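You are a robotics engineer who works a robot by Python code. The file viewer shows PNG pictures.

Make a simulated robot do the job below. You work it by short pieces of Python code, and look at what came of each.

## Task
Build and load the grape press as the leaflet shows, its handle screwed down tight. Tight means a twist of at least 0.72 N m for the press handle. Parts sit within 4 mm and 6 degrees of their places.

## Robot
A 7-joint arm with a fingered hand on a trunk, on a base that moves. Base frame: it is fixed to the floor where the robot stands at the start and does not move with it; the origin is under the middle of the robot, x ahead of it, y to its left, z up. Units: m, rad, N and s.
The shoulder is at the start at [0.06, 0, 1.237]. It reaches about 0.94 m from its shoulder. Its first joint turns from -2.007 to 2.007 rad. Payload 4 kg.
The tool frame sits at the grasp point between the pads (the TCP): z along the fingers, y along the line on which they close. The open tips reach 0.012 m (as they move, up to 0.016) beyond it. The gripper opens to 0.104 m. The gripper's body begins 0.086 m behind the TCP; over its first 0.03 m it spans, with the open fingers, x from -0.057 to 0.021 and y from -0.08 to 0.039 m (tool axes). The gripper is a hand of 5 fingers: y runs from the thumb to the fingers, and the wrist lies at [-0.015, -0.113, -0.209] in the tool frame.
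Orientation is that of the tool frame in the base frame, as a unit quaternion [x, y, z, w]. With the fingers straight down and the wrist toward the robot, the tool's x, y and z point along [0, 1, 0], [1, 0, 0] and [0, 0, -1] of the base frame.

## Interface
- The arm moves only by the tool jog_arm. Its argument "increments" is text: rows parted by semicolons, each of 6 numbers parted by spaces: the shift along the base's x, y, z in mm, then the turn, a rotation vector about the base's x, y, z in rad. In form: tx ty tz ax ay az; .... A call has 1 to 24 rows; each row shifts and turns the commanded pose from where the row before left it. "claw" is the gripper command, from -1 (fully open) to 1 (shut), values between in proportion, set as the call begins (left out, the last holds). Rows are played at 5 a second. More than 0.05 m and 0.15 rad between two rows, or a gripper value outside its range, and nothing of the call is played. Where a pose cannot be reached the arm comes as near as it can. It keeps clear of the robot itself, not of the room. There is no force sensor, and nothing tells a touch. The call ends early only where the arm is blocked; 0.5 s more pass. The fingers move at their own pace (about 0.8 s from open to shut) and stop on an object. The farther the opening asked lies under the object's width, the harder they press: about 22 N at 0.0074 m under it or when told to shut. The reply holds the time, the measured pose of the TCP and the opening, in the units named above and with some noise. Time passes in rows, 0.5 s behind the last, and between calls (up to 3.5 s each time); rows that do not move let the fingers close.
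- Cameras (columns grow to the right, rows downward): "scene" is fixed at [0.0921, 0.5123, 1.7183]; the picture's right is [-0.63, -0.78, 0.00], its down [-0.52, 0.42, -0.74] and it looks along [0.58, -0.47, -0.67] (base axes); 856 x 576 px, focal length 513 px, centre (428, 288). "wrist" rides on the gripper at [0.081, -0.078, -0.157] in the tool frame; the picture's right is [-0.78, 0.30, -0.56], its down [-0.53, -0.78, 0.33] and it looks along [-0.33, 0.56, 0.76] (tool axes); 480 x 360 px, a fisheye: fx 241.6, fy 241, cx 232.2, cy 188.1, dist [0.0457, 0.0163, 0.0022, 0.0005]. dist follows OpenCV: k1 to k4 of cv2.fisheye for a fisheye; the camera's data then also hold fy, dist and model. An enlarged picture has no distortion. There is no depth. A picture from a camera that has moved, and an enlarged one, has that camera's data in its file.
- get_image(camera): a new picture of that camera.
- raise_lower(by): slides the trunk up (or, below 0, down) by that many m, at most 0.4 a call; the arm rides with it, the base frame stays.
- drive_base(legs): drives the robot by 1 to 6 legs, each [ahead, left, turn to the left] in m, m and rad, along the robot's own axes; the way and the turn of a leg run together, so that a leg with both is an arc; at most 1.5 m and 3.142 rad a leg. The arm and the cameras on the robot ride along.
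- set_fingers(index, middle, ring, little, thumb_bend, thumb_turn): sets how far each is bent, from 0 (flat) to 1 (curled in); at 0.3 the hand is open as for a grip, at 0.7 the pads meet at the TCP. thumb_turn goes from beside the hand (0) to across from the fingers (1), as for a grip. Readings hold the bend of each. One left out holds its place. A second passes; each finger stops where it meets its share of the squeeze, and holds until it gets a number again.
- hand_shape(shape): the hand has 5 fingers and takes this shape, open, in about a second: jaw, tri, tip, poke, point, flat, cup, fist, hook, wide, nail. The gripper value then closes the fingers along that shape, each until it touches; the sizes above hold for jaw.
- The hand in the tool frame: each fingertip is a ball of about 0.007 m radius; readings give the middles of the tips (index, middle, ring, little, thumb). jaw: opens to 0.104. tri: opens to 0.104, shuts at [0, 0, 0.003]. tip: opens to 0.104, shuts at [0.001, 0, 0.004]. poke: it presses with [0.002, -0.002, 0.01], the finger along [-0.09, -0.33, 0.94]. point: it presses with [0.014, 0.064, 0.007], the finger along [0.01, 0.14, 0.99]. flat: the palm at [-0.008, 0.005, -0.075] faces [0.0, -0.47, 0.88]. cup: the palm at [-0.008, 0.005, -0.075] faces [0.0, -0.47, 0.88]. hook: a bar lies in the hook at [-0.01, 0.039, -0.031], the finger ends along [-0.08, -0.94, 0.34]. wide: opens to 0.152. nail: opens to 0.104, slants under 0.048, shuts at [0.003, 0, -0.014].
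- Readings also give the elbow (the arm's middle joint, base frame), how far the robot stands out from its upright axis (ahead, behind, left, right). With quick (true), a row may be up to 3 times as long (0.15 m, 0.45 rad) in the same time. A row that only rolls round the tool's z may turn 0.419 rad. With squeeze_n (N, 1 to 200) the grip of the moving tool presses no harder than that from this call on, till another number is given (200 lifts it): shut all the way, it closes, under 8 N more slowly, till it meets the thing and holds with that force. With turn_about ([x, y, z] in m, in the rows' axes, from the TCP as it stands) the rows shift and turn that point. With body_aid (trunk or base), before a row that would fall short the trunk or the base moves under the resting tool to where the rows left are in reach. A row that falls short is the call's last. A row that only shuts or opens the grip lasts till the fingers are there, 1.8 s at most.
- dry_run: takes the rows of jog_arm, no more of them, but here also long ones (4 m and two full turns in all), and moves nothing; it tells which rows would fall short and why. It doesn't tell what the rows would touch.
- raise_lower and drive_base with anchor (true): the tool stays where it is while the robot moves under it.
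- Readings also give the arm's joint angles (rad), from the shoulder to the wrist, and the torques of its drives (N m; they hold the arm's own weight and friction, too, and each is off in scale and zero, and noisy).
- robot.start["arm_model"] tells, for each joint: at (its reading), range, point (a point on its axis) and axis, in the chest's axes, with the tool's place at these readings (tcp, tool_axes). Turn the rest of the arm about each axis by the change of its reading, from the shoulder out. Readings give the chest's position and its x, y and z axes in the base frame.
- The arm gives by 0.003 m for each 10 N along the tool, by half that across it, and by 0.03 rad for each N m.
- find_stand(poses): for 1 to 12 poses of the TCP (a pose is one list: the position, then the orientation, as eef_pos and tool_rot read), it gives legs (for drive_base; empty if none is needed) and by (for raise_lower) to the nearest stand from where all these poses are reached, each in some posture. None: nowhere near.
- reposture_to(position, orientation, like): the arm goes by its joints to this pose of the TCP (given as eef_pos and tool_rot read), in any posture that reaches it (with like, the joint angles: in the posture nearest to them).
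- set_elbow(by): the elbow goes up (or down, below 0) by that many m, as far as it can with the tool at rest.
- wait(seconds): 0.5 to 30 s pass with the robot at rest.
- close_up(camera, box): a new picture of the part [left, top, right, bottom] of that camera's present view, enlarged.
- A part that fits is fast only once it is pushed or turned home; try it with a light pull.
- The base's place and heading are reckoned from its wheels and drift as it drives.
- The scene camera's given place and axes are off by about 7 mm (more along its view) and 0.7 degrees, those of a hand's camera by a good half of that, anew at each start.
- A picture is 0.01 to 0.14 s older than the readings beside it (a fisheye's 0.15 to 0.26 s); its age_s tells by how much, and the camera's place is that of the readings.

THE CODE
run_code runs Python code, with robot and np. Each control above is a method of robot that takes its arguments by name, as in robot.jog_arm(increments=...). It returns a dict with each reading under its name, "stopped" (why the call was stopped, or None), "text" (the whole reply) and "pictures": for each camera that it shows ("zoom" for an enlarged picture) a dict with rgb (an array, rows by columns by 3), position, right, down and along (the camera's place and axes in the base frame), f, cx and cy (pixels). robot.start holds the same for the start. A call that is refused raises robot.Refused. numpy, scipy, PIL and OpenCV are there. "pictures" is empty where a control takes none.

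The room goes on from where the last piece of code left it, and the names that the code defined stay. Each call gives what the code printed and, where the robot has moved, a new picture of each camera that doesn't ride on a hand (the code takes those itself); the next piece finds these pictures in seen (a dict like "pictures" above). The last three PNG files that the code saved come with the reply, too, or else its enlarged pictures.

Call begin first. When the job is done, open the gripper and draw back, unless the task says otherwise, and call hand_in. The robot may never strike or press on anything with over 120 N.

Request:
begin()

```text
The code runs in /workdir/runs/start0.
time: 0.0
eef_pos: [0.3845, -0.2589, 1.1853]
tool_rot: [0.707, 0.707, 0.0, 0.0]
gripper_width: 0.1033
shape: jaw
bend: [0.3, 0.3, 0.3, 0.3, 0.3, 0.97]
fingertips: [[0.0062, 0.0582, 0.0023], [-0.0108, 0.0594, 0.0039], [-0.0284, 0.0589, -0.0003], [-0.0433, 0.0571, -0.0194], [0.0, -0.0595, 0.0026]]
joint angles: [1.145, 0.15, 0.251, 1.995, 0.737, 0.716, -1.405]
joint torques: [-0.47, -9.94, 0.74, -7.42, 0.66, -0.27, -0.22]
elbow: [0.0826, -0.0474, 1.5845]
trunk travel left (down, up): [-0.817, 0.173]
robot x, y, heading: [0.0022, 0.002, -0.001]
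stands out: [0.461, 0.276, 0.276, 0.326]
chest position: [0.0007, -0.0003, 1.2378]
chest axes: [[1.0, 0.0, -0.0006], [0.0, 1.0, 0.0001], [0.0006, -0.0001, 1.0]]
at 0 s; pictures: scene
```

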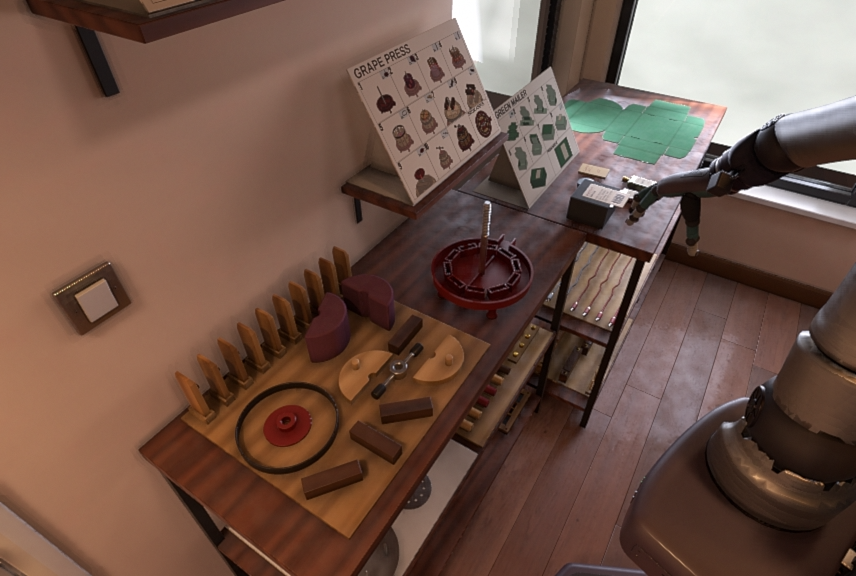

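```python
import json
from PIL import Image
print({k:v for k,v in robot.start.items() if k not in('pictures','text')})
p=robot.start['pictures']['scene']; print({k:v for k,v in p.items() if k!='rgb'})
z=robot.close_up(camera='scene',box=[340,10,510,210])
print(z['text'])
Image.fromarray(z['pictures']['zoom']['rgb']).save('a.png')
z=robot.close_up(camera='scene',box=[165,230,500,540])
Image.fromarray(z['pictures']['zoom']['rgb']).save('b.png')
z=robot.close_up(camera='scene',box=[420,190,550,325])
Image.fromarray(z['pictures']['zoom']['rgb']).save('c.png')
```

```text
{'stopped': None, 'time': 0.0, 'eef_pos': [0.3845, -0.2589, 1.1853], 'tool_rot': [0.707, 0.707, 0.0, 0.0], 'gripper_width': 0.1033, 'shape': 'jaw', 'bend': [0.3, 0.3, 0.3, 0.3, 0.3, 0.97], 'fingertips': [[0.0062, 0.0582, 0.0023], [-0.0108, 0.0594, 0.0039], [-0.0284, 0.0589, -0.0003], [-0.0433, 0.0571, -0.0194], [0.0, -0.0595, 0.0026]], 'joint angles': [1.145, 0.15, 0.251, 1.995, 0.737, 0.716, -1.405], 'joint torques': [-0.47, -9.94, 0.74, -7.42, 0.66, -0.27, -0.22], 'elbow': [0.0826, -0.0474, 1.5845], 'trunk travel left (down, up)': [-0.817, 0.173], 'robot x, y, heading': [0.0022, 0.002, -0.001], 'stands out': [0.461, 0.276, 0.276, 0.326], 'chest position': [0.0007, -0.0003, 1.2378], 'chest axes': [[1.0, 0.0, -0.0006], [0.0, 1.0, 0.0001], [0.0006, -0.0001, 1.0]], 'arm_model': {'at': [1.14546, 0.14957, 0.25063, 1.99439, 0.7374, 0.71471, -1.40482], 'range': [[-1.95477, 1.95477], [-0.31416, 2.70526], [-2.56563, 2.56563], [0.03491, 2.6529], [-2.86234, 2.86234], [-2.00713, 2.00713], [-3.00197, 3.00197]], 'point': [[0.0593, 0.0001, -0.0999], [0.0593, 0.0001, 0.0001], [0.0656, -0.0141, 0.104], [0.0806, -0.0473, 0.3463], [0.1412, -0.1197, 0.286], [0.27, -0.2736, 0.1581], [0.3122, -0.2736, 0.1022]], 'axis': [[0.0006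, -0.0001, -1.0], [0.9109, 0.4126, 0.0005], [0.0609, -0.1356, 0.9889], [0.7812, 0.6231, 0.0373], [0.5413, -0.6465, -0.5376], [0.7873, 0.1653, 0.594], [0.6023, -0.0001, -0.7983]], 'slides': [False, False, False, False, False, False, False], 'tcp': [0.3836, -0.2586, -0.0511], 'tool_axes': [[0.0001, 1.0, -0.0001], [1.0, -0.0001, 0.0006], [0.0006, -0.0001, -1.0]]}}
{'position': array([0.0921, 0.5123, 1.7183]), 'right': array([-0.6269, -0.7791,  0.    ]), 'down': array([-0.522 ,  0.42  , -0.7424]), 'along': array([ 0.5784, -0.4654, -0.67  ]), 'f': 512.7, 'cx': 428.0, 'cy': 288.0, 'age_s': 0.087}
2.88 times; it has an f, cx and cy of its own
at 0 s; pictures: a.png, b.png, c.png
```

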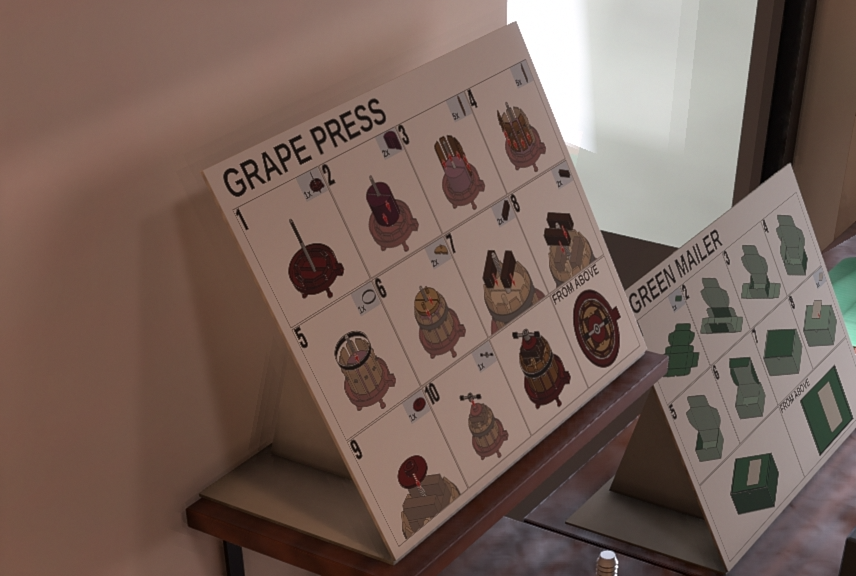

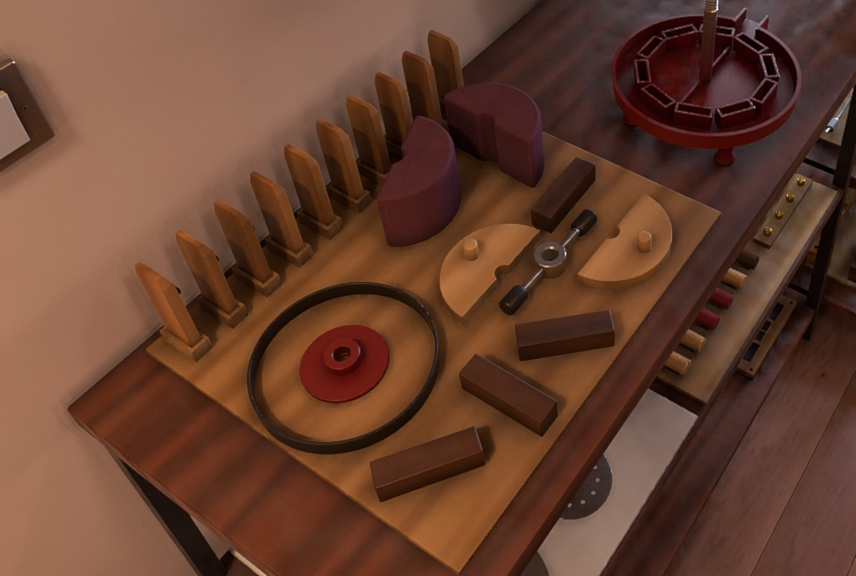

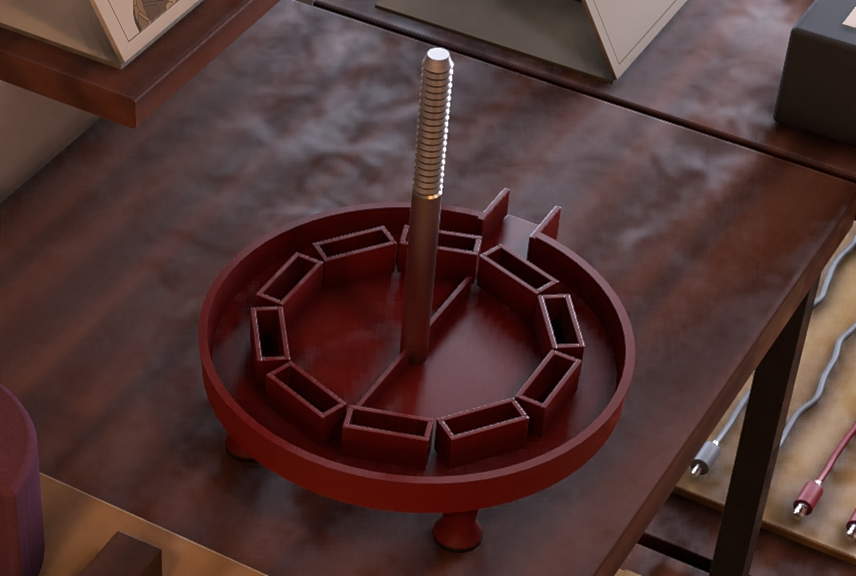

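```python
def zoom(cam,box,name):
    z=robot.close_up(camera=cam,box=box)
    Image.fromarray(z['pictures']['zoom']['rgb']).save(name)
    return z['pictures']['zoom']
zoom('scene',[350,40,450,130],'a.png')
zoom('scene',[410,30,500,120],'b.png')
zoom('scene',[385,105,505,205],'c.png')
```

```text
at 0 s; pictures: a.png, b.png, c.png
```

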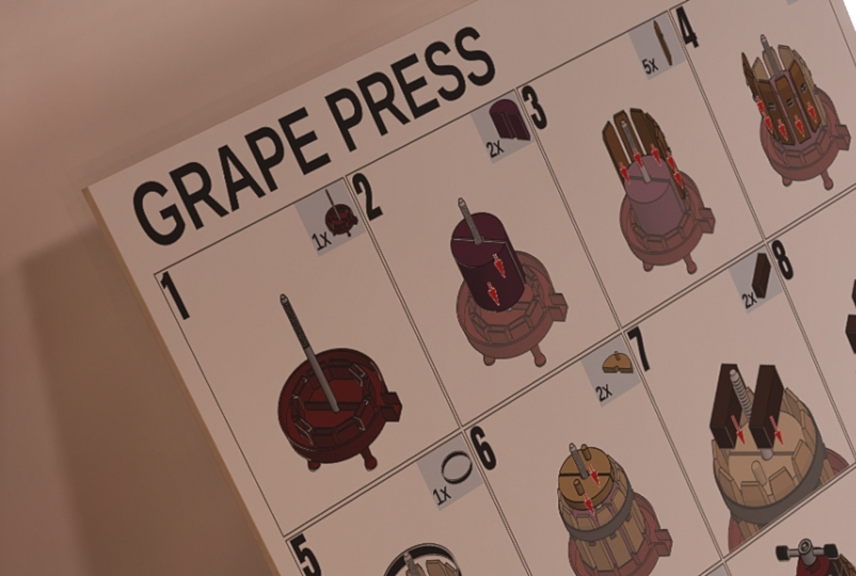

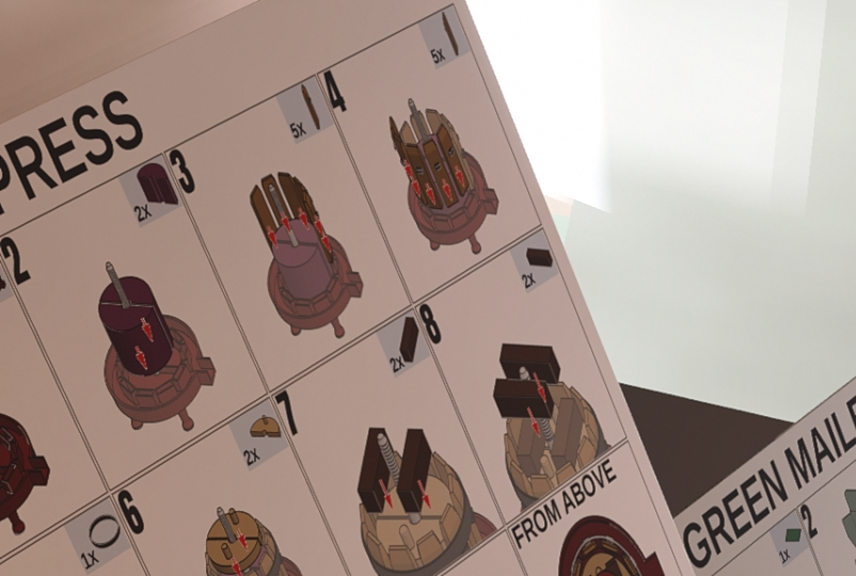

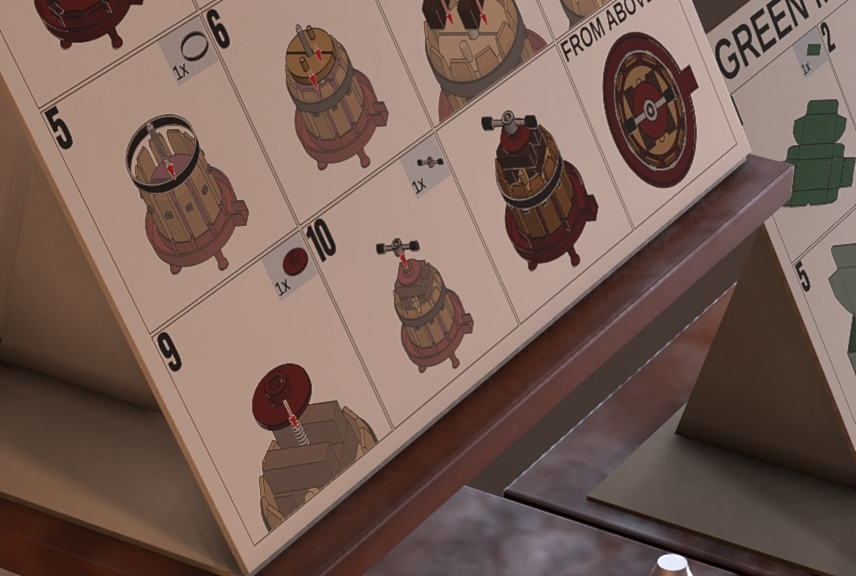

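```python
import cv2
from scipy.spatial.transform import Rotation as Rot
np.set_printoptions(precision=4,suppress=True,linewidth=150)
r=robot.get_image(camera='wrist')
print(r['text']); w=r['pictures']['wrist']; print({k:v for k,v in w.items() if k!='rgb'})
Image.fromarray(w['rgb']).save('a.png')
S0=robot.start['pictures']['scene']
def ray(p,u,v):
    if 'dist' in p and p.get('dist') is not None:
        K=np.array([[p['f'],0,p['cx']],[0,p.get('fy',p['f']),p['cy']],[0,0,1.]])
        xy=cv2.fisheye.undistortPoints(np.array([[[u,v]]],float),K,np.array(p['dist'],float))[0,0]
    else: xy=[(u-p['cx'])/p['f'],(v-p['cy'])/p['f']]
    d=np.array(p['along'])+xy[0]*np.array(p['right'])+xy[1]*np.array(p['down'])
    return np.array(p['position']),d/np.linalg.norm(d)
def onz(p,u,v,z):
    o,d=ray(p,u,v); return o+d*(z-o[2])/d[2]
for z in (0.8,0.9,1.0):
    print(z,[onz(S0,*q,z) for q in [(140,450),(586,236),(349,537),(489,344),(483,290)]])
import inspect
print([m for m in dir(robot) if not m.startswith('_')])
```

```text
taken
{'position': array([ 0.3067, -0.1765,  1.3434]), 'right': array([ 0.2958, -0.7756,  0.5576]), 'down': array([-0.7775, -0.5346, -0.3313]), 'along': array([ 0.555 , -0.3355, -0.7612]), 'f': 241.6, 'cx': 232.2, 'cy': 188.1, 'fy': 241.0, 'dist': array([0.0457, 0.0163, 0.0022, 0.0005]), 'model': 'fisheye', 'age_s': 0.214}
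0.8 [array([0.8693, 0.6188, 0.8   ]), array([ 0.7687, -0.6429,  0.8   ]), array([0.4677, 0.3863, 0.8   ]), array([ 0.6384, -0.114 ,  0.8   ]), array([ 0.7869, -0.2347,  0.8   ])]
0.9 [array([0.7847, 0.6072, 0.9   ]), array([ 0.695 , -0.5171,  0.9   ]), array([0.4268, 0.4   , 0.9   ]), array([ 0.5789, -0.0458,  0.9   ]), array([ 0.7112, -0.1533,  0.9   ])]
1.0 [array([0.7   , 0.5956, 1.    ]), array([ 0.6213, -0.3913,  1.    ]), array([0.3859, 0.4138, 1.    ]), array([0.5194, 0.0224, 1.    ]), array([ 0.6356, -0.072 ,  1.    ])]
['Refused', 'start']
at 0 s; pictures: a.png
```

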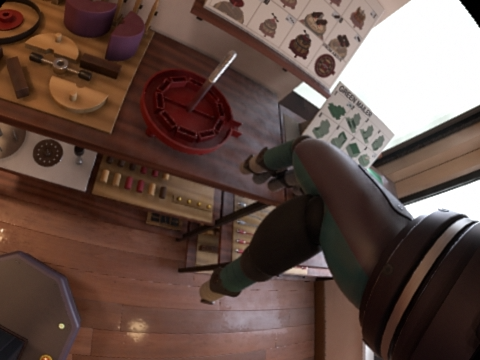

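```python
def tri(obs):
    A=np.zeros((3,3));b=np.zeros(3);rs=[]
    for p,u,v in obs:
        o,d=ray(p,u,v);M=np.eye(3)-np.outer(d,d);A+=M;b+=M@o;rs.append((o,d))
    x=np.linalg.solve(A,b)
    return x,np.array([np.linalg.norm(np.cross(x-o,d)) for o,d in rs])
def proj(p,X):
    X=np.atleast_2d(np.array(X,float))-np.array(p['position'])
    c=np.stack([X@np.array(p['right']),X@np.array(p['down']),X@np.array(p['along'])],1)
    if p.get('dist') is not None:
        r=np.hypot(c[:,0],c[:,1])+1e-12;th=np.arctan2(r,c[:,2]);k=p['dist']
        td=th*(1+k[0]*th**2+k[1]*th**4+k[2]*th**6+k[3]*th**8)
        return np.stack([p['cx']+p['f']*td*c[:,0]/r,p['cy']+p['fy']*td*c[:,1]/r],1)
    return np.stack([p['cx']+p['f']*c[:,0]/c[:,2],p['cy']+p['f']*c[:,1]/c[:,2]],1)
W0=w
print(tri([(S0,487,203),(w,233,53)]))
print(tri([(S0,489,344),(w,111,133)]))
print(tri([(S0,400,368),(w,62,64)]))
z1=zoom('wrist',[0,0,260,180],'a.png'); print({k:v for k,v in z1.items() if k!='rgb'},z1['rgb'].shape)
z2=zoom('wrist',[190,0,400,110],'b.png')
```

```text
(array([ 0.7498, -0.1811,  1.1084]), array([0.0025, 0.0025]))
(array([ 0.5949, -0.0674,  0.8665]), array([0.0033, 0.0033]))
(array([0.655, 0.134, 0.887]), array([0.0009, 0.0009]))
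{'position': array([ 0.3067, -0.1765,  1.3434]), 'right': array([ 0.2958, -0.7756,  0.5576]), 'down': array([-0.7775, -0.5346, -0.3313]), 'along': array([ 0.555 , -0.3355, -0.7612]), 'f': 210.1, 'cx': 450.4, 'cy': 450.4, 'age_s': 0.214} (480, 480, 3)
at 0 s; pictures: a.png, b.png
```

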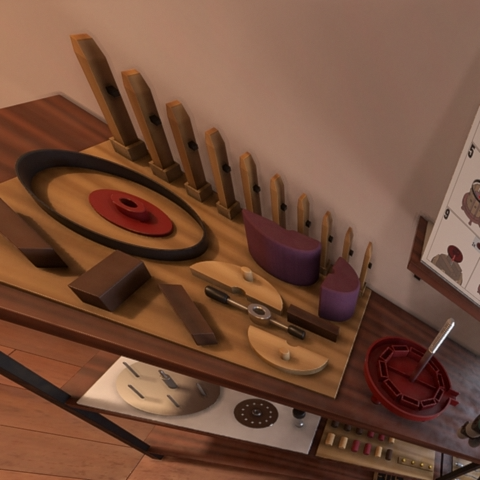

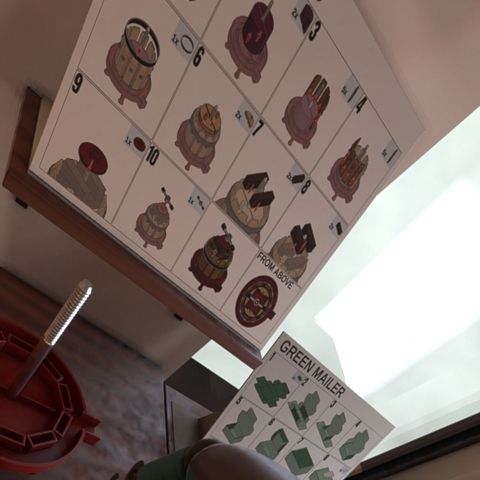

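```python
import time
zt=0.865
for n,q in dict(tabFR=(586,236),tabBL=(140,450),matFL=(349,537),matFR=(489,344),matBL=(181,420),stave0=(203,420),tabBR=(452,190),tabFront=(367,560)).items(): print(n,onz(S0,*q,zt))
print('shelf front-left top',tri([(S0,414,208),(W0,197,8)]))
print('shelf front-right top',tri([(S0,505,133),(W0,326,90)]))
print('leaflet BL',tri([(S0,413,205),(W0,206,7)]))
zoom('scene',[165,290,320,440],'a.png')
zoom('scene',[270,230,420,370],'b.png')
zoom('wrist',[150,0,290,100],'c.png')
```

```text
tabFR [ 0.7208 -0.5611  0.865 ]
tabBL [0.8143 0.6113 0.865 ]
matFL [0.4411 0.3952 0.865 ]
matFR [ 0.5997 -0.0696  0.865 ]
matBL [0.8313 0.5302 0.865 ]
stave0 [0.8047 0.4971 0.865 ]
tabBR [ 1.1405 -0.4283  0.865 ]
tabFront [0.3937 0.3921 0.865 ]
shelf front-left top (array([ 0.8439, -0.054 ,  1.0968]), array([0.005, 0.005]))
shelf front-right top (array([ 0.9657, -0.4518,  1.1076]), array([0.0045, 0.0045]))
leaflet BL (array([ 0.8613, -0.0642,  1.0982]), array([0.0006, 0.0006]))
at 0 s; pictures: a.png, b.png, c.png
```

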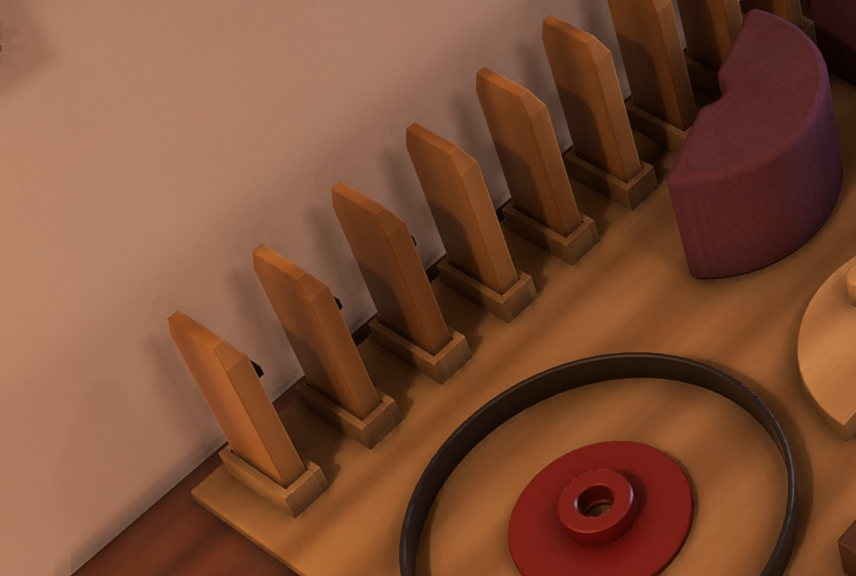

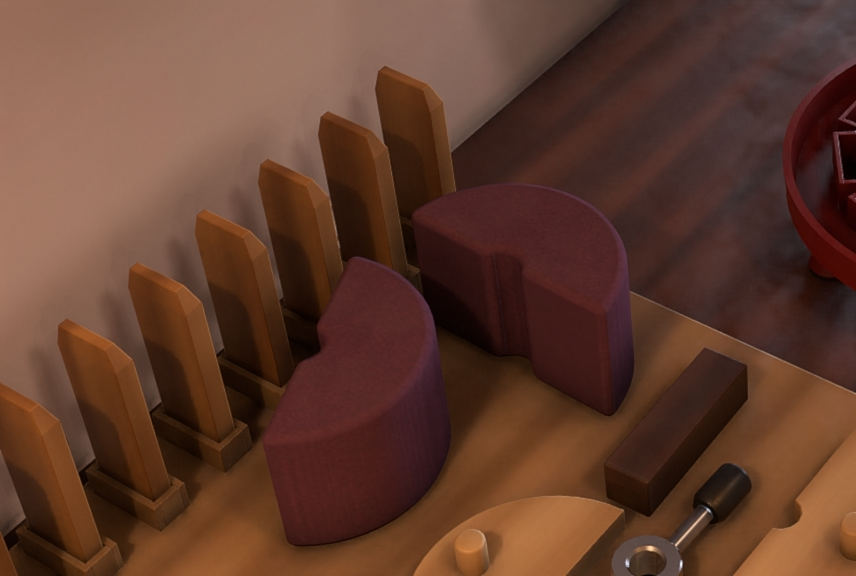

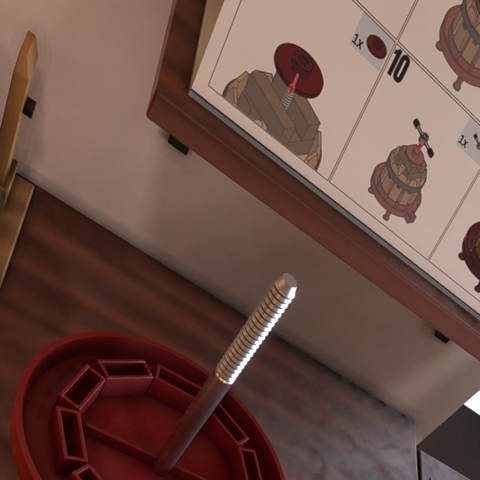

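```python
from scipy.optimize import least_squares
AM=robot.start['arm_model']
q0=np.array(AM['at']);PT=np.array(AM['point']);AX=np.array(AM['axis']);AX/=np.linalg.norm(AX,axis=1)[:,None];RG=np.array(AM['range'])
R0=np.array(AM['tool_axes']).T
print(R0)
def fk(q,full=False):
    R=np.eye(3);t=np.zeros(3);pts=[];axs=[]
    for i in range(7):
        pts.append(R@PT[i]+t);axs.append(R@AX[i])
        Ri=Rot.from_rotvec(AX[i]*(q[i]-q0[i])).as_matrix()
        t=R@(PT[i]-Ri@PT[i])+t;R=R@Ri
    p=R@np.array(AM['tcp'])+t
    return (p,R@R0,np.array(pts),np.array(axs)) if full else (p,R@R0)
def ik(p,R,qi,w=1e-3,it=60):
    q=np.array(qi,float).copy()
    lo=RG[:,0]+0.03;hi=RG[:,1]-0.03
    for k in range(it):
        pp,RR,pts,axs=fk(q,True)
        e=np.r_[p-pp,0.3*Rot.from_matrix(R@RR.T).as_rotvec()]
        if np.linalg.norm(e)<2e-4:break
        J=np.vstack([np.cross(axs,pp-pts).T,0.3*axs.T])
        free=np.ones(7)
        for _ in range(3):
            Jf=J*free
            dq=Jf.T@np.linalg.solve(Jf@Jf.T+w*np.eye(6),e)
            bad=((q<=lo+1e-6)&(dq<0))|((q>=hi-1e-6)&(dq>0))
            if not bad.any():break
            free[bad]=0
        n=np.abs(dq).max()
        if n>0.3:dq*=0.3/n
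        q=np.clip(q+dq,lo,hi)
    return q,np.linalg.norm(e)
RD=np.array([[0,1,0],[1,0,0],[0,0,-1.]])
def Rz(a):return Rot.from_euler('z',a,degrees=True).as_matrix()
def Ry(a):return Rot.from_euler('y',a,degrees=True).as_matrix()
def Rx(a):return Rot.from_euler('x',a,degrees=True).as_matrix()
print(fk(np.zeros(7),True))
rng=np.random.default_rng(0)
# chest frame aligned with table; base at (ub,vb)
def reach(uvz,R,ub,vb,zc,n=6):
    p=np.array(uvz)-[ub,vb,zc];out=[]
    for k in range(n):
        qi=q0 if k==0 else rng.uniform(RG[:,0],RG[:,1])*[.6,.5,.5,1,1,1,1]
        q,e=ik(p,R,qi)
        if e<1e-3:
            el=fk(q,True)[2][3]
            if el[2]+zc>1.1: out.append(q)
    return out
for ub,vb,zc in [(0.17,-0.13,1.35),(0.17,-0.05,1.35),(0.17,-0.13,1.25)]:
    print(ub,vb,zc)
    for nm,P in dict(press=(0.65,-0.41,1.02),st0=(0.92,0.2,0.99),st9=(0.92,-0.28,0.99),front=(0.58,0.15,0.88)).items():
        print(nm,[ (y,len(reach(P,Rz(y)@RD,ub,vb,zc,4))) for y in range(-180,180,45)])
```

```text
[[ 0.0001  1.      0.0006]
 [ 1.     -0.0001 -0.0001]
 [-0.0001  0.0006 -1.    ]]
(array([0.094 , 0.0153, 0.9356]), array([[-0.0001, -0.799 ,  0.6013],
       [ 1.    ,  0.    ,  0.0001],
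       [-0.0001,  0.6013,  0.799 ]]), array([[ 0.0593,  0.0001, -0.0999],
       [ 0.0593,  0.0002,  0.0001],
       [ 0.0591,  0.0001,  0.1052],
       [ 0.059 ,  0.0002,  0.3502],
       [ 0.059 ,  0.0002,  0.4622],
       [ 0.0588,  0.0002,  0.7002],
       [ 0.0587,  0.0003,  0.7702]]), array([[ 0.0006, -0.0001, -1.    ],
       [ 0.    ,  1.    , -0.0001],
       [-0.0006,  0.0001,  1.    ],
       [ 0.    ,  1.    , -0.0002],
       [-0.0007,  0.0001,  1.    ],
       [ 0.    ,  1.    , -0.0002],
       [-0.0006,  0.0002,  1.    ]]))
0.17 -0.13 1.35
press [(-180, 3), (-135, 3), (-90, 4), (-45, 4), (0, 4), (45, 4), (90, 3), (135, 4)]
st0 [(-180, 0), (-135, 0), (-90, 0), (-45, 0), (0, 3), (45, 4), (90, 0), (135, 0)]
st9 [(-180, 0), (-135, 0), (-90, 3), (-45, 3), (0, 4), (45, 4), (90, 0), (135, 0)]
front [(-180, 3), (-135, 4), (-90, 3), (-45, 4), (0, 4), (45, 3), (90, 4), (135, 3)]
0.17 -0.05 1.35
press [(-180, 3), (-135, 2), (-90, 4), (-45, 3), (0, 4), (45, 3), (90, 4), (135, 3)]
st0 [(-180, 0), (-135, 0), (-90, 0), (-45, 4), (0, 3), (45, 3), (90, 0), (135, 0)]
st9 [(-180, 0), (-135, 0), (-90, 0), (-45, 4), (0, 4), (45, 0), (90, 0), (135, 0)]
front [(-180, 4), (-135, 4), (-90, 3), (-45, 4), (0, 4), (45, 3), (90, 2), (135, 3)]
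0.17 -0.13 1.25
press [(-180, 4), (-135, 4), (-90, 2), (-45, 3), (0, 1), (45, 1), (90, 3), (135, 4)]
st0 [(-180, 0), (-135, 0), (-90, 0), (-45, 0), (0, 4), (45, 2), (90, 0), (135, 0)]
st9 [(-180, 0), (-135, 0), (-90, 4), (-45, 3), (0, 2), (45, 3), (90, 0), (135, 0)]
front [(-180, 2), (-135, 4), (-90, 2), (-45, 3), (0, 4), (45, 3), (90, 4), (135, 4)]
at 0 s; pictures: none, as the robot has not moved
```

```python
last=robot.raise_lower(by=0.10)
last=robot.drive_base(legs=[[0,0,0.33],[0.17,-0.12,0]])
print(last['text'])
```

```text
time: 5.0
eef_pos: [0.6512, -0.1739, 1.2852]
tool_rot: [0.576, 0.817, 0.0, -0.001]
gripper_width: 0.104
shape: jaw
bend: [0.3, 0.3, 0.3, 0.3, 0.3, 0.97]
fingertips: [[0.0062, 0.0582, 0.0023], [-0.0108, 0.0594, 0.0039], [-0.0284, 0.0589, -0.0003], [-0.0433, 0.0571, -0.0194], [0.0, -0.0595, 0.0026]]
joint angles: [1.14, 0.148, 0.246, 1.991, 0.735, 0.717, -1.401]
joint torques: [-0.27, -10.33, 0.57, -7.5, 0.63, -0.26, -0.18]
elbow: [0.2941, -0.0742, 1.6825]
trunk travel left (down, up): [-0.916, 0.074]
robot x, y, heading: [0.2025, -0.0587, 0.34]
stands out: [0.462, 0.276, 0.276, 0.326]
chest position: [0.2024, -0.0591, 1.3361]
chest axes: [[0.9421, 0.3353, -0.0009], [-0.3353, 0.9421, 0.0003], [0.001, 0.0, 1.0]]
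at 5 s; pictures: scene
```

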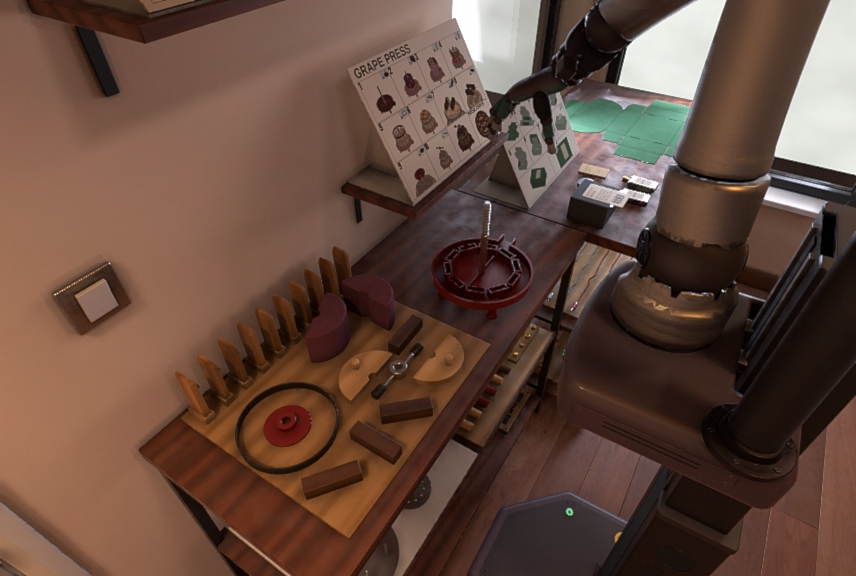

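```python
import pickle
TH=np.degrees(0.33); TB=Rz(TH)   # table->base
def st(r=None):
    r=r or last
    return TB.T@np.array(r['eef_pos']), TB.T@Rot.from_quat(r['tool_rot']).as_matrix()
def toT(p):
    q=dict(p)
    for k in('position','right','down','along'): q[k]=TB.T@np.array(p[k])
    return q
def rows_for(p0,R0_,p1,R1,step=0.03,rstep=0.12):
    d=TB@(np.array(p1)-p0); rv=TB@Rot.from_matrix(R1@R0_.T).as_rotvec()
    n=max(1,int(np.ceil(max(np.linalg.norm(d)/step,np.linalg.norm(rv)/rstep)-1e-9)))
    return [np.r_[d*1000/n,rv/n]]*n
def fmt(rows): return ';'.join(' '.join('%.5f'%x for x in r) for r in rows)
def jog(rows,**kw):
    global last
    for i in range(0,len(rows),24):
        last=robot.jog_arm(increments=fmt(rows[i:i+24]),**kw)
        if last['stopped']: print('STOPPED',last['stopped']); break
    return last
def wait(s=0.5):
    global last
    last=robot.wait(seconds=s); return last
def show(tag=''):
    p,R=st(); print(tag,'p',p,'w',last['gripper_width'],'q',np.array(last['joint angles']))
def goto(p,R=None,step=0.03,rstep=0.12,**kw):
    p0,Rc=st(); R=Rc if R is None else R
    jog(rows_for(p0,Rc,p,R,step,rstep),**kw)
    p1,R1=st(); e=p1-np.array(p); er=np.degrees(Rot.from_matrix(R1@R.T).as_rotvec())
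    if np.linalg.norm(e)>0.003 or np.linalg.norm(er)>1.5: print('goto err',e,er)
    return last
def dry(p,R,p0=None,Rc=None):
    if p0 is None:p0,Rc=st()
    r=robot.dry_run(increments=fmt(rows_for(p0,Rc,p,R,0.15,0.4))); return r['text']
S0T=toT(S0)
print(dry([0.55,-0.1,1.25],RD))
goto([0.55,-0.1,1.25],RD); show(); print(last['text'])
wait()
r=robot.get_image(camera='wrist'); print(r.keys()); Image.fromarray(r['pictures']['wrist']['rgb']).save('a.png')
t=time.time();z=robot.close_up(camera='wrist',box=[160,100,280,220]);print(time.time()-t,z['text'],{k:v for k,v in z['pictures']['zoom'].items() if k!='rgb'},z['pictures']['zoom']['rgb'].shape)
Image.fromarray(z['pictures']['zoom']['rgb']).save('b.png')
```

```text
every row is in reach
fingertips at the last pose, as now bent (base frame): [[0.605, 0.109, 1.248], [0.611, 0.093, 1.247], [0.617, 0.077, 1.251], [0.619, 0.062, 1.27], [0.496, 0.065, 1.248]]
goto err [-0.      0.0032  0.0008] [-0.0667  0.0933  0.1503]
 p [ 0.55   -0.0968  1.2508] w 0.104 q [ 0.372 -0.202  0.354  2.442  0.255  0.253 -0.216]
time: 9.1
eef_pos: [0.5517, 0.0866, 1.2508]
tool_rot: [0.58, 0.814, -0.001, 0.0]
gripper_width: 0.104
shape: jaw
bend: [0.3, 0.3, 0.3, 0.3, 0.3, 0.97]
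fingertips: [[0.0062, 0.0582, 0.0023], [-0.0108, 0.0594, 0.0039], [-0.0284, 0.0589, -0.0003], [-0.0433, 0.0571, -0.0194], [0.0, -0.0595, 0.0026]]
joint angles: [0.372, -0.202, 0.354, 2.442, 0.255, 0.253, -0.216]
joint torques: [-0.84, -2.44, -0.62, -7.21, 0.2, -0.93, -0.27]
elbow: [0.1871, -0.0389, 1.6785]
joints allow a turn about the tool's z of: [0.0, 0.0]
trunk travel left (down, up): [-0.916, 0.074]
robot x, y, heading: [0.2027, -0.0588, 0.34]
stands out: [0.456, 0.276, 0.276, 0.276]
chest position: [0.2016, -0.0577, 1.3362]
chest axes: [[0.9421, 0.3354, -0.0003], [-0.3354, 0.9421, -0.0007], [0.0001, 0.0008, 1.0]]
dict_keys(['stopped', 'text', 'taken', 'pictures'])
0.7009730339050293 3.77 times; it has an f, cx and cy of its own {'position': array([0.4521, 0.1383, 1.4078]), 'right': array([ 0.5331, -0.6357,  0.5583]), 'down': array([-0.5606, -0.7596, -0.3297]), 'along': array([ 0.6337, -0.1372, -0.7613]), 'f': 910.1, 'cx': 290.2, 'cy': 355.5, 'age_s': 0.218} (480, 480, 3)
at 10 s; pictures: scene, a.png, b.png
```

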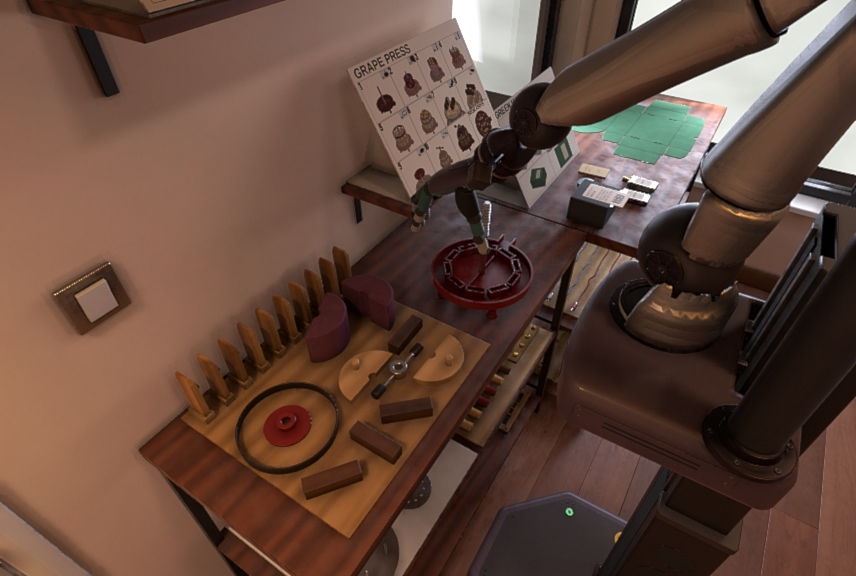

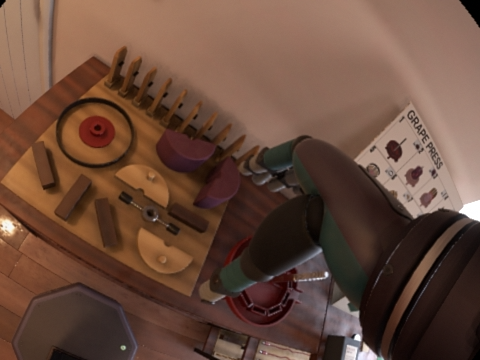

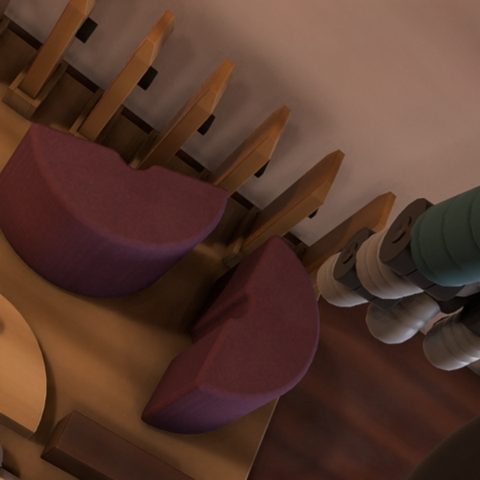

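```python
P=[];Q=[];C=[]
for i in range(6):
    wait(0.5); p,R=st();P.append(p);Q.append(Rot.from_matrix(R@RD.T).as_rotvec())
    w=toT(robot.get_image(camera='wrist')['pictures']['wrist'])
    Rc=np.stack([w['right'],w['down'],w['along']],1)
    C.append(np.r_[w['position'],R.T@(w['position']-p),(R.T@Rc).ravel()])
print(np.array(P));print(np.array(Q));print(np.array(C))
def camR(p): 
    M=np.stack([p['right'],p['down'],p['along']],1);U,_,V=np.linalg.svd(M);return U@V
def mkcam(pos,R,f,cx,cy,rgb=None):
    return dict(position=np.array(pos),right=R[:,0],down=R[:,1],along=R[:,2],f=f,cx=cx,cy=cy,rgb=rgb)
def look_raw(cam,P,size,n=800,up=(0,0,1),tile=None):
    """virtual pinhole view of a region of width size (m) about point P, in the camera's reported frame"""
    base=toT(robot.get_image(camera=cam)['pictures'][cam])
    H,Wd=base['rgb'].shape[:2]
    d=np.array(P)-base['position'];dist=np.linalg.norm(d);d/=dist
    rt=np.cross(d,up);rt/=np.linalg.norm(rt);dn=np.cross(d,rt)
    Rv=np.stack([rt,dn,d],1);f=n*dist/size;c=(n-1)/2
    yy,xx=np.mgrid[0:n,0:n]
    D=np.stack([(xx-c)/f,(yy-c)/f,np.ones_like(xx,float)],-1).reshape(-1,3)@Rv.T+base['position']
    uv=proj(base,D)
    out=cv2.remap(base['rgb'],uv[:,0].reshape(n,n).astype('f4'),uv[:,1].reshape(n,n).astype('f4'),cv2.INTER_CUBIC)
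    x0,y0=np.maximum(uv.min(0),0);x1,y1=np.minimum(uv.max(0),[Wd,H])
    if tile is None: tile=max(70,min(170,480*base['f']/f*0.9)) if cam=='wrist' else max(96,576*base['f']/f)
    nx=int(np.ceil((x1-x0)/tile));ny=int(np.ceil((y1-y0)/tile))
    best=np.full((n,n),0.0)
    for i in range(nx):
        for j in range(ny):
            b=[x0+(x1-x0)*i/nx,y0+(y1-y0)*j/ny,x0+(x1-x0)*(i+1)/nx,y0+(y1-y0)*(j+1)/ny]
            m=((uv[:,0]>=b[0])&(uv[:,0]<=b[2])&(uv[:,1]>=b[1])&(uv[:,1]<=b[3]))
            if m.mean()<0.01: continue
            b=[max(0,int(b[0])-2),max(0,int(b[1])-2),min(Wd,int(b[2])+3),min(H,int(b[3])+3)]
            try: z=toT(robot.close_up(camera=cam,box=b)['pictures']['zoom'])
            except robot.Refused as e: print('zoom refused',e);continue
            h,w_=z['rgb'].shape[:2]
            # use the base picture's axes so that tiles agree
            zz=dict(z)
            if np.abs(camR(z)-camR(base)).max()<0.01:
                for k in('position','right','down','along'): zz[k]=base[k]
            q=proj(zz,D).reshape(n,n,2).astype('f4')
            ok=(q[...,0]>=0)&(q[...,0]<=w_-1)&(q[...,1]>=0)&(q[...,1]<=h-1)&(((D-zz['position'])@zz['along']).reshape(n,n)>0)
            sc=ok*(z['f']*(1+m.reshape(n,n)))
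            t=cv2.remap(z['rgb'],q[...,0],q[...,1],cv2.INTER_CUBIC)
            u=sc>best;out[u]=t[u];best[u]=sc[u]
    v=mkcam(base['position'],Rv,f,c,c,out);v['cam']=cam;v['rawR']=camR(base);v['rawp']=base['position'].copy();v['base']=base;v['Rv']=Rv;v['tool']=st()
    return v
def save(v,name,gain=1.0):
    im=v['rgb'] if isinstance(v,dict) else v
    if gain!=1: im=(255*(im/255.)**(1/gain)).astype('u1')
    Image.fromarray(im).save(name)
t=time.time();v=look_raw('wrist',[0.72,-0.04,0.88],0.6,1000,up=(1,0,0));print(time.time()-t);save(v,'a.png',1.3)
```

```text
[[ 0.55   -0.0968  1.2508]
 [ 0.55   -0.0968  1.2508]
 [ 0.55   -0.0968  1.2508]
 [ 0.55   -0.0968  1.2508]
 [ 0.55   -0.0968  1.2508]
 [ 0.55   -0.0968  1.2508]]
[[-0.0012  0.0016  0.0026]
 [-0.0012  0.0016  0.0026]
 [-0.0012  0.0016  0.0026]
 [-0.0012  0.0016  0.0026]
 [-0.0012  0.0016  0.0026]
 [-0.0012  0.0016  0.0026]]
[[ 0.4726 -0.0157  1.4078  0.0812 -0.0774 -0.157  -0.7755 -0.5345 -0.3358  0.2953 -0.7774  0.5555 -0.558   0.3316  0.7608]
 [ 0.4725 -0.0157  1.4078  0.0812 -0.0775 -0.157  -0.7755 -0.5345 -0.3358  0.2953 -0.7774  0.5555 -0.558   0.3316  0.7608]
 [ 0.4725 -0.0157  1.4078  0.0812 -0.0775 -0.157  -0.7755 -0.5345 -0.3358  0.2953 -0.7774  0.5555 -0.558   0.3316  0.7608]
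 [ 0.4726 -0.0157  1.4078  0.0812 -0.0774 -0.157  -0.7755 -0.5345 -0.3358  0.2953 -0.7774  0.5555 -0.558   0.3316  0.7608]
 [ 0.4725 -0.0157  1.4078  0.0812 -0.0775 -0.157  -0.7755 -0.5345 -0.3358  0.2953 -0.7774  0.5555 -0.558   0.3316  0.7608]
 [ 0.4725 -0.0157  1.4078  0.0812 -0.0775 -0.157  -0.7755 -0.5346 -0.3358  0.2953 -0.7773  0.5555 -0.558   0.3316  0.7608]]
12.02987289428711
at 13 s; pictures: scene, a.png
```

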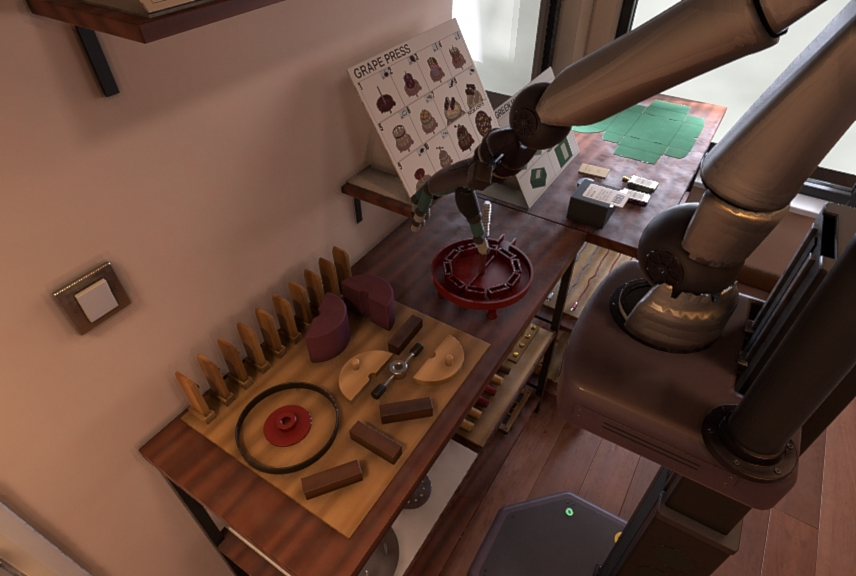

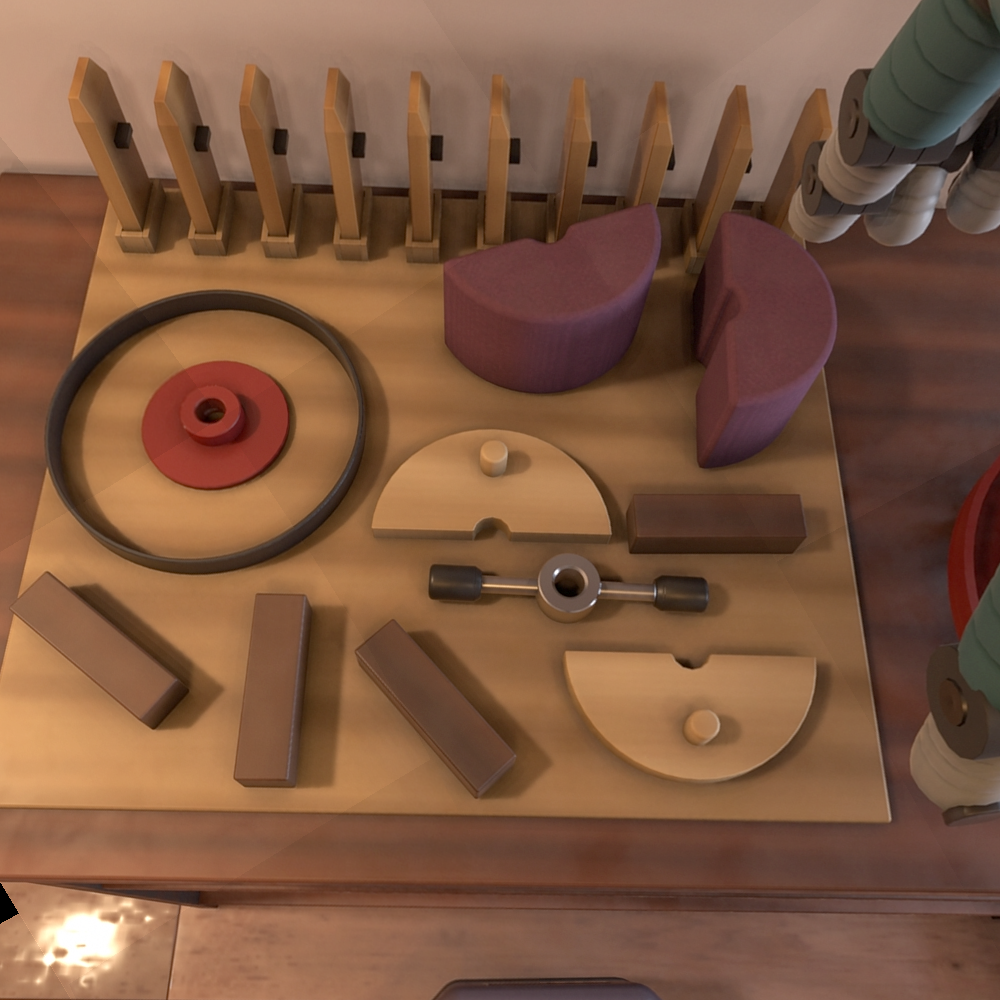

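```python
V=[v]
R1=Rz(-15)@Ry(-30)@RD
print(dry([0.62,-0.58,1.25],R1))
goto([0.62,-0.58,1.25],R1);wait();show()
v=look_raw('wrist',[0.84,-0.53,1.22],0.46,1200);V.append(v);save(v,'a.png',1.2)
v=look_raw('wrist',[0.65,-0.41,0.96],0.32,900,up=(1,0,0));V.append(v);save(v,'b.png',1.5)
save(v['base'],'c.png')
```

```text
every row is in reach
fingertips at the last pose, as now bent (base frame): [[0.826, -0.34, 1.276], [0.829, -0.357, 1.276], [0.828, -0.374, 1.279], [0.817, -0.39, 1.295], [0.725, -0.353, 1.219]]
 p [ 0.6197 -0.5811  1.2499] w 0.104 q [ 0.555  0.833 -0.864  1.695  2.053  1.232 -2.091]
at 18 s; pictures: scene, a.png, b.png, c.png
```

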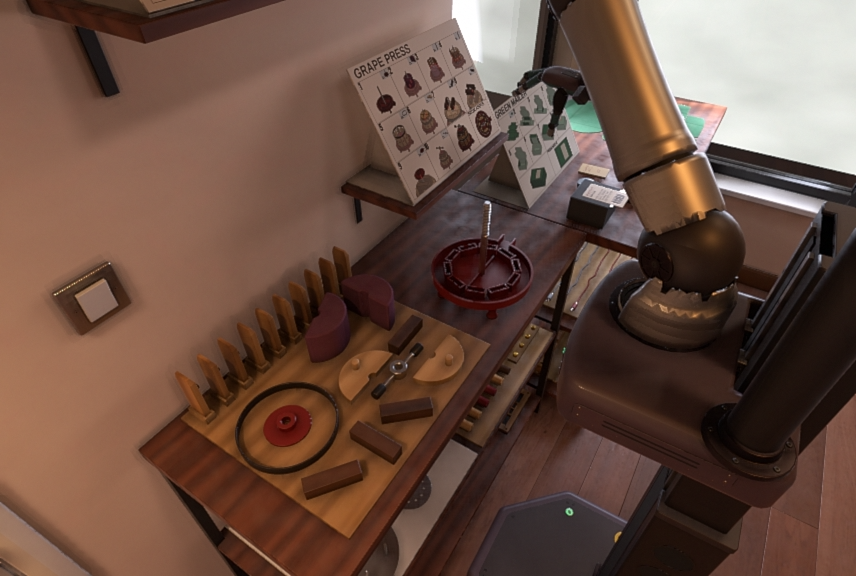

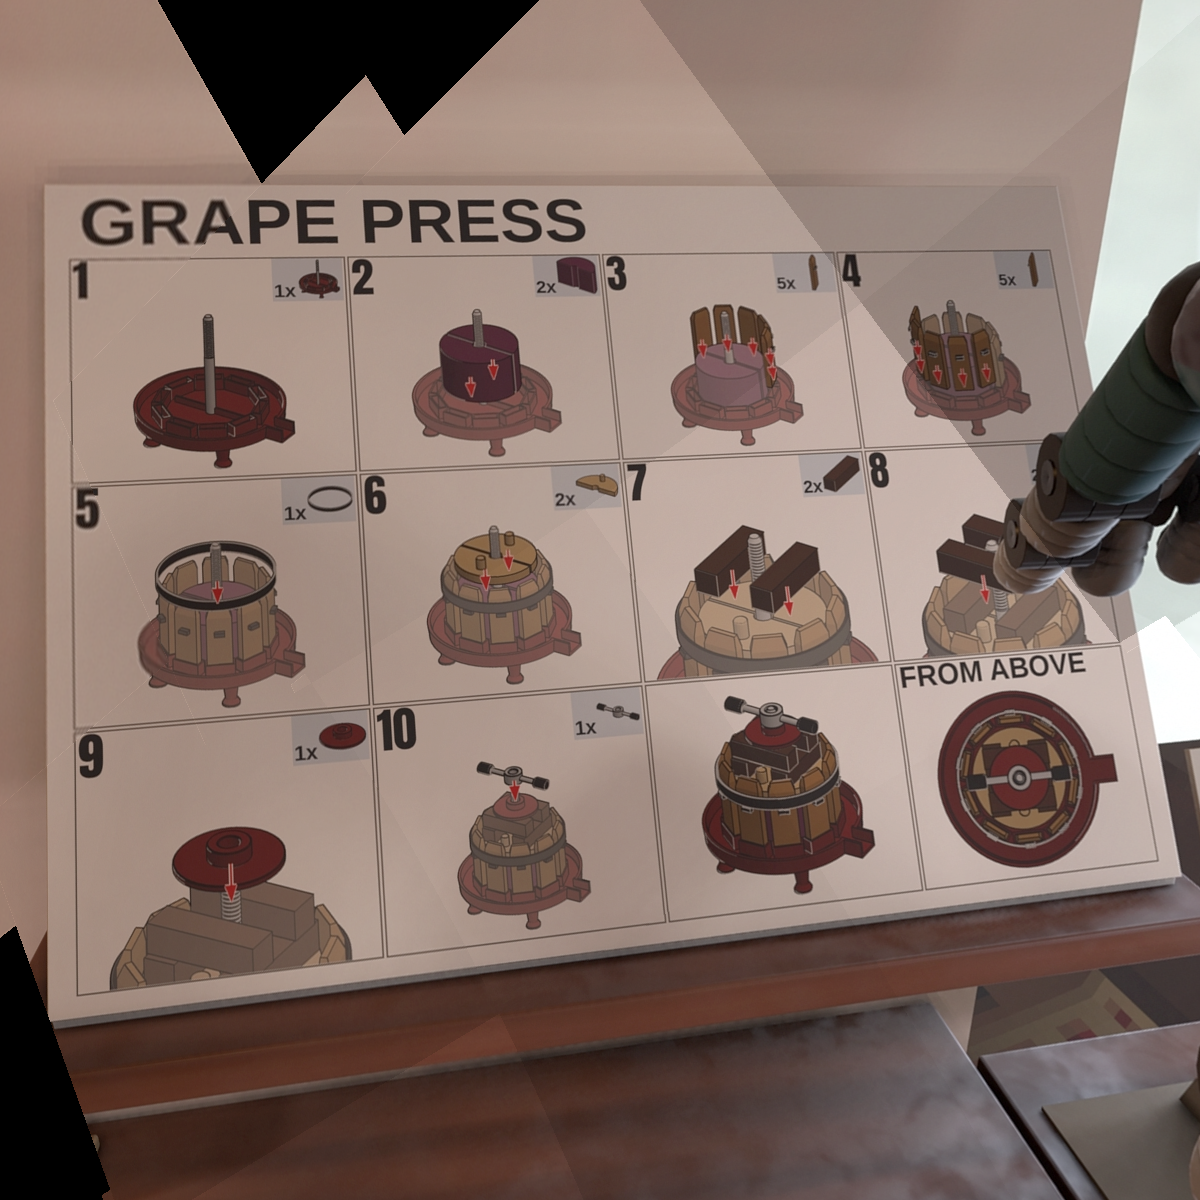

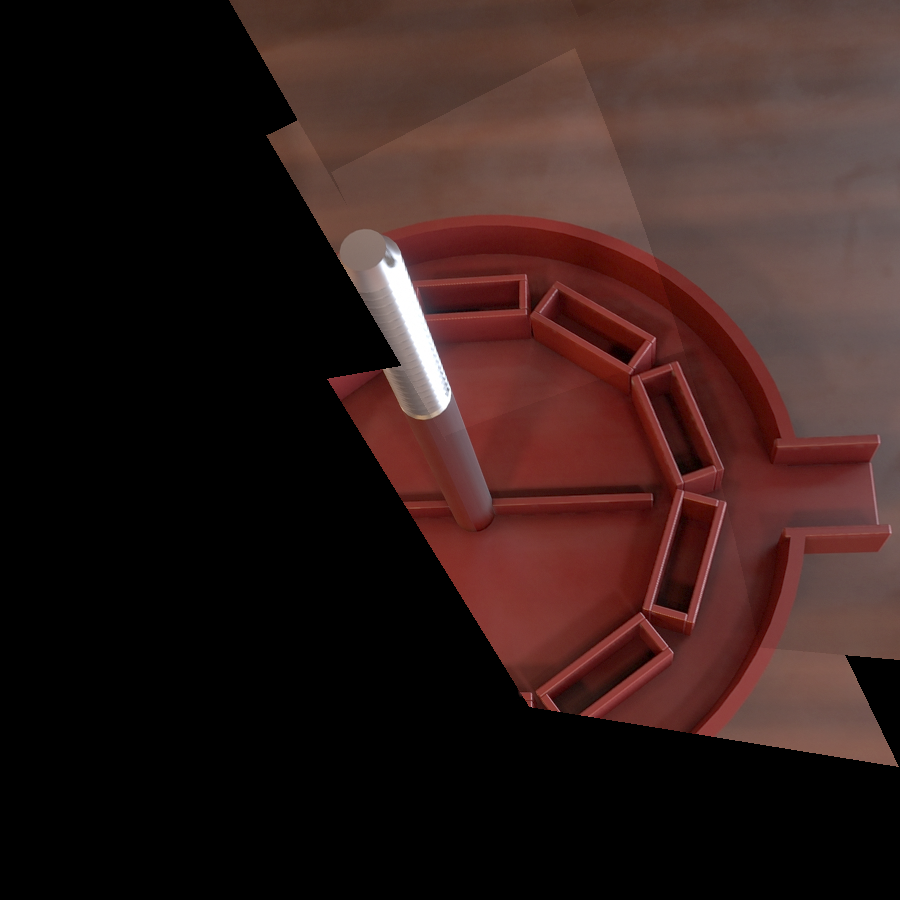

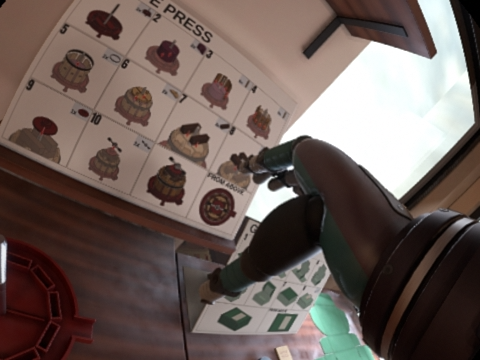

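```python
L=V[1]
def at(v,u,w,d):
    o,dd=ray(v,u,w);return o+dd*d
a=look_raw('wrist',at(L,1025,775,0.38),0.09,900,tile=60);save(a,'a.png',1.5)
b=look_raw('wrist',at(L,785,790,0.36),0.09,900,tile=60);save(b,'b.png',1.5)
c=look_raw('wrist',at(L,850,370,0.40),0.17,1200,tile=60);save(c['rgb'][300:900],'c.png',1.5)
```

```text
at 18 s; pictures: a.png, b.png, c.png
```

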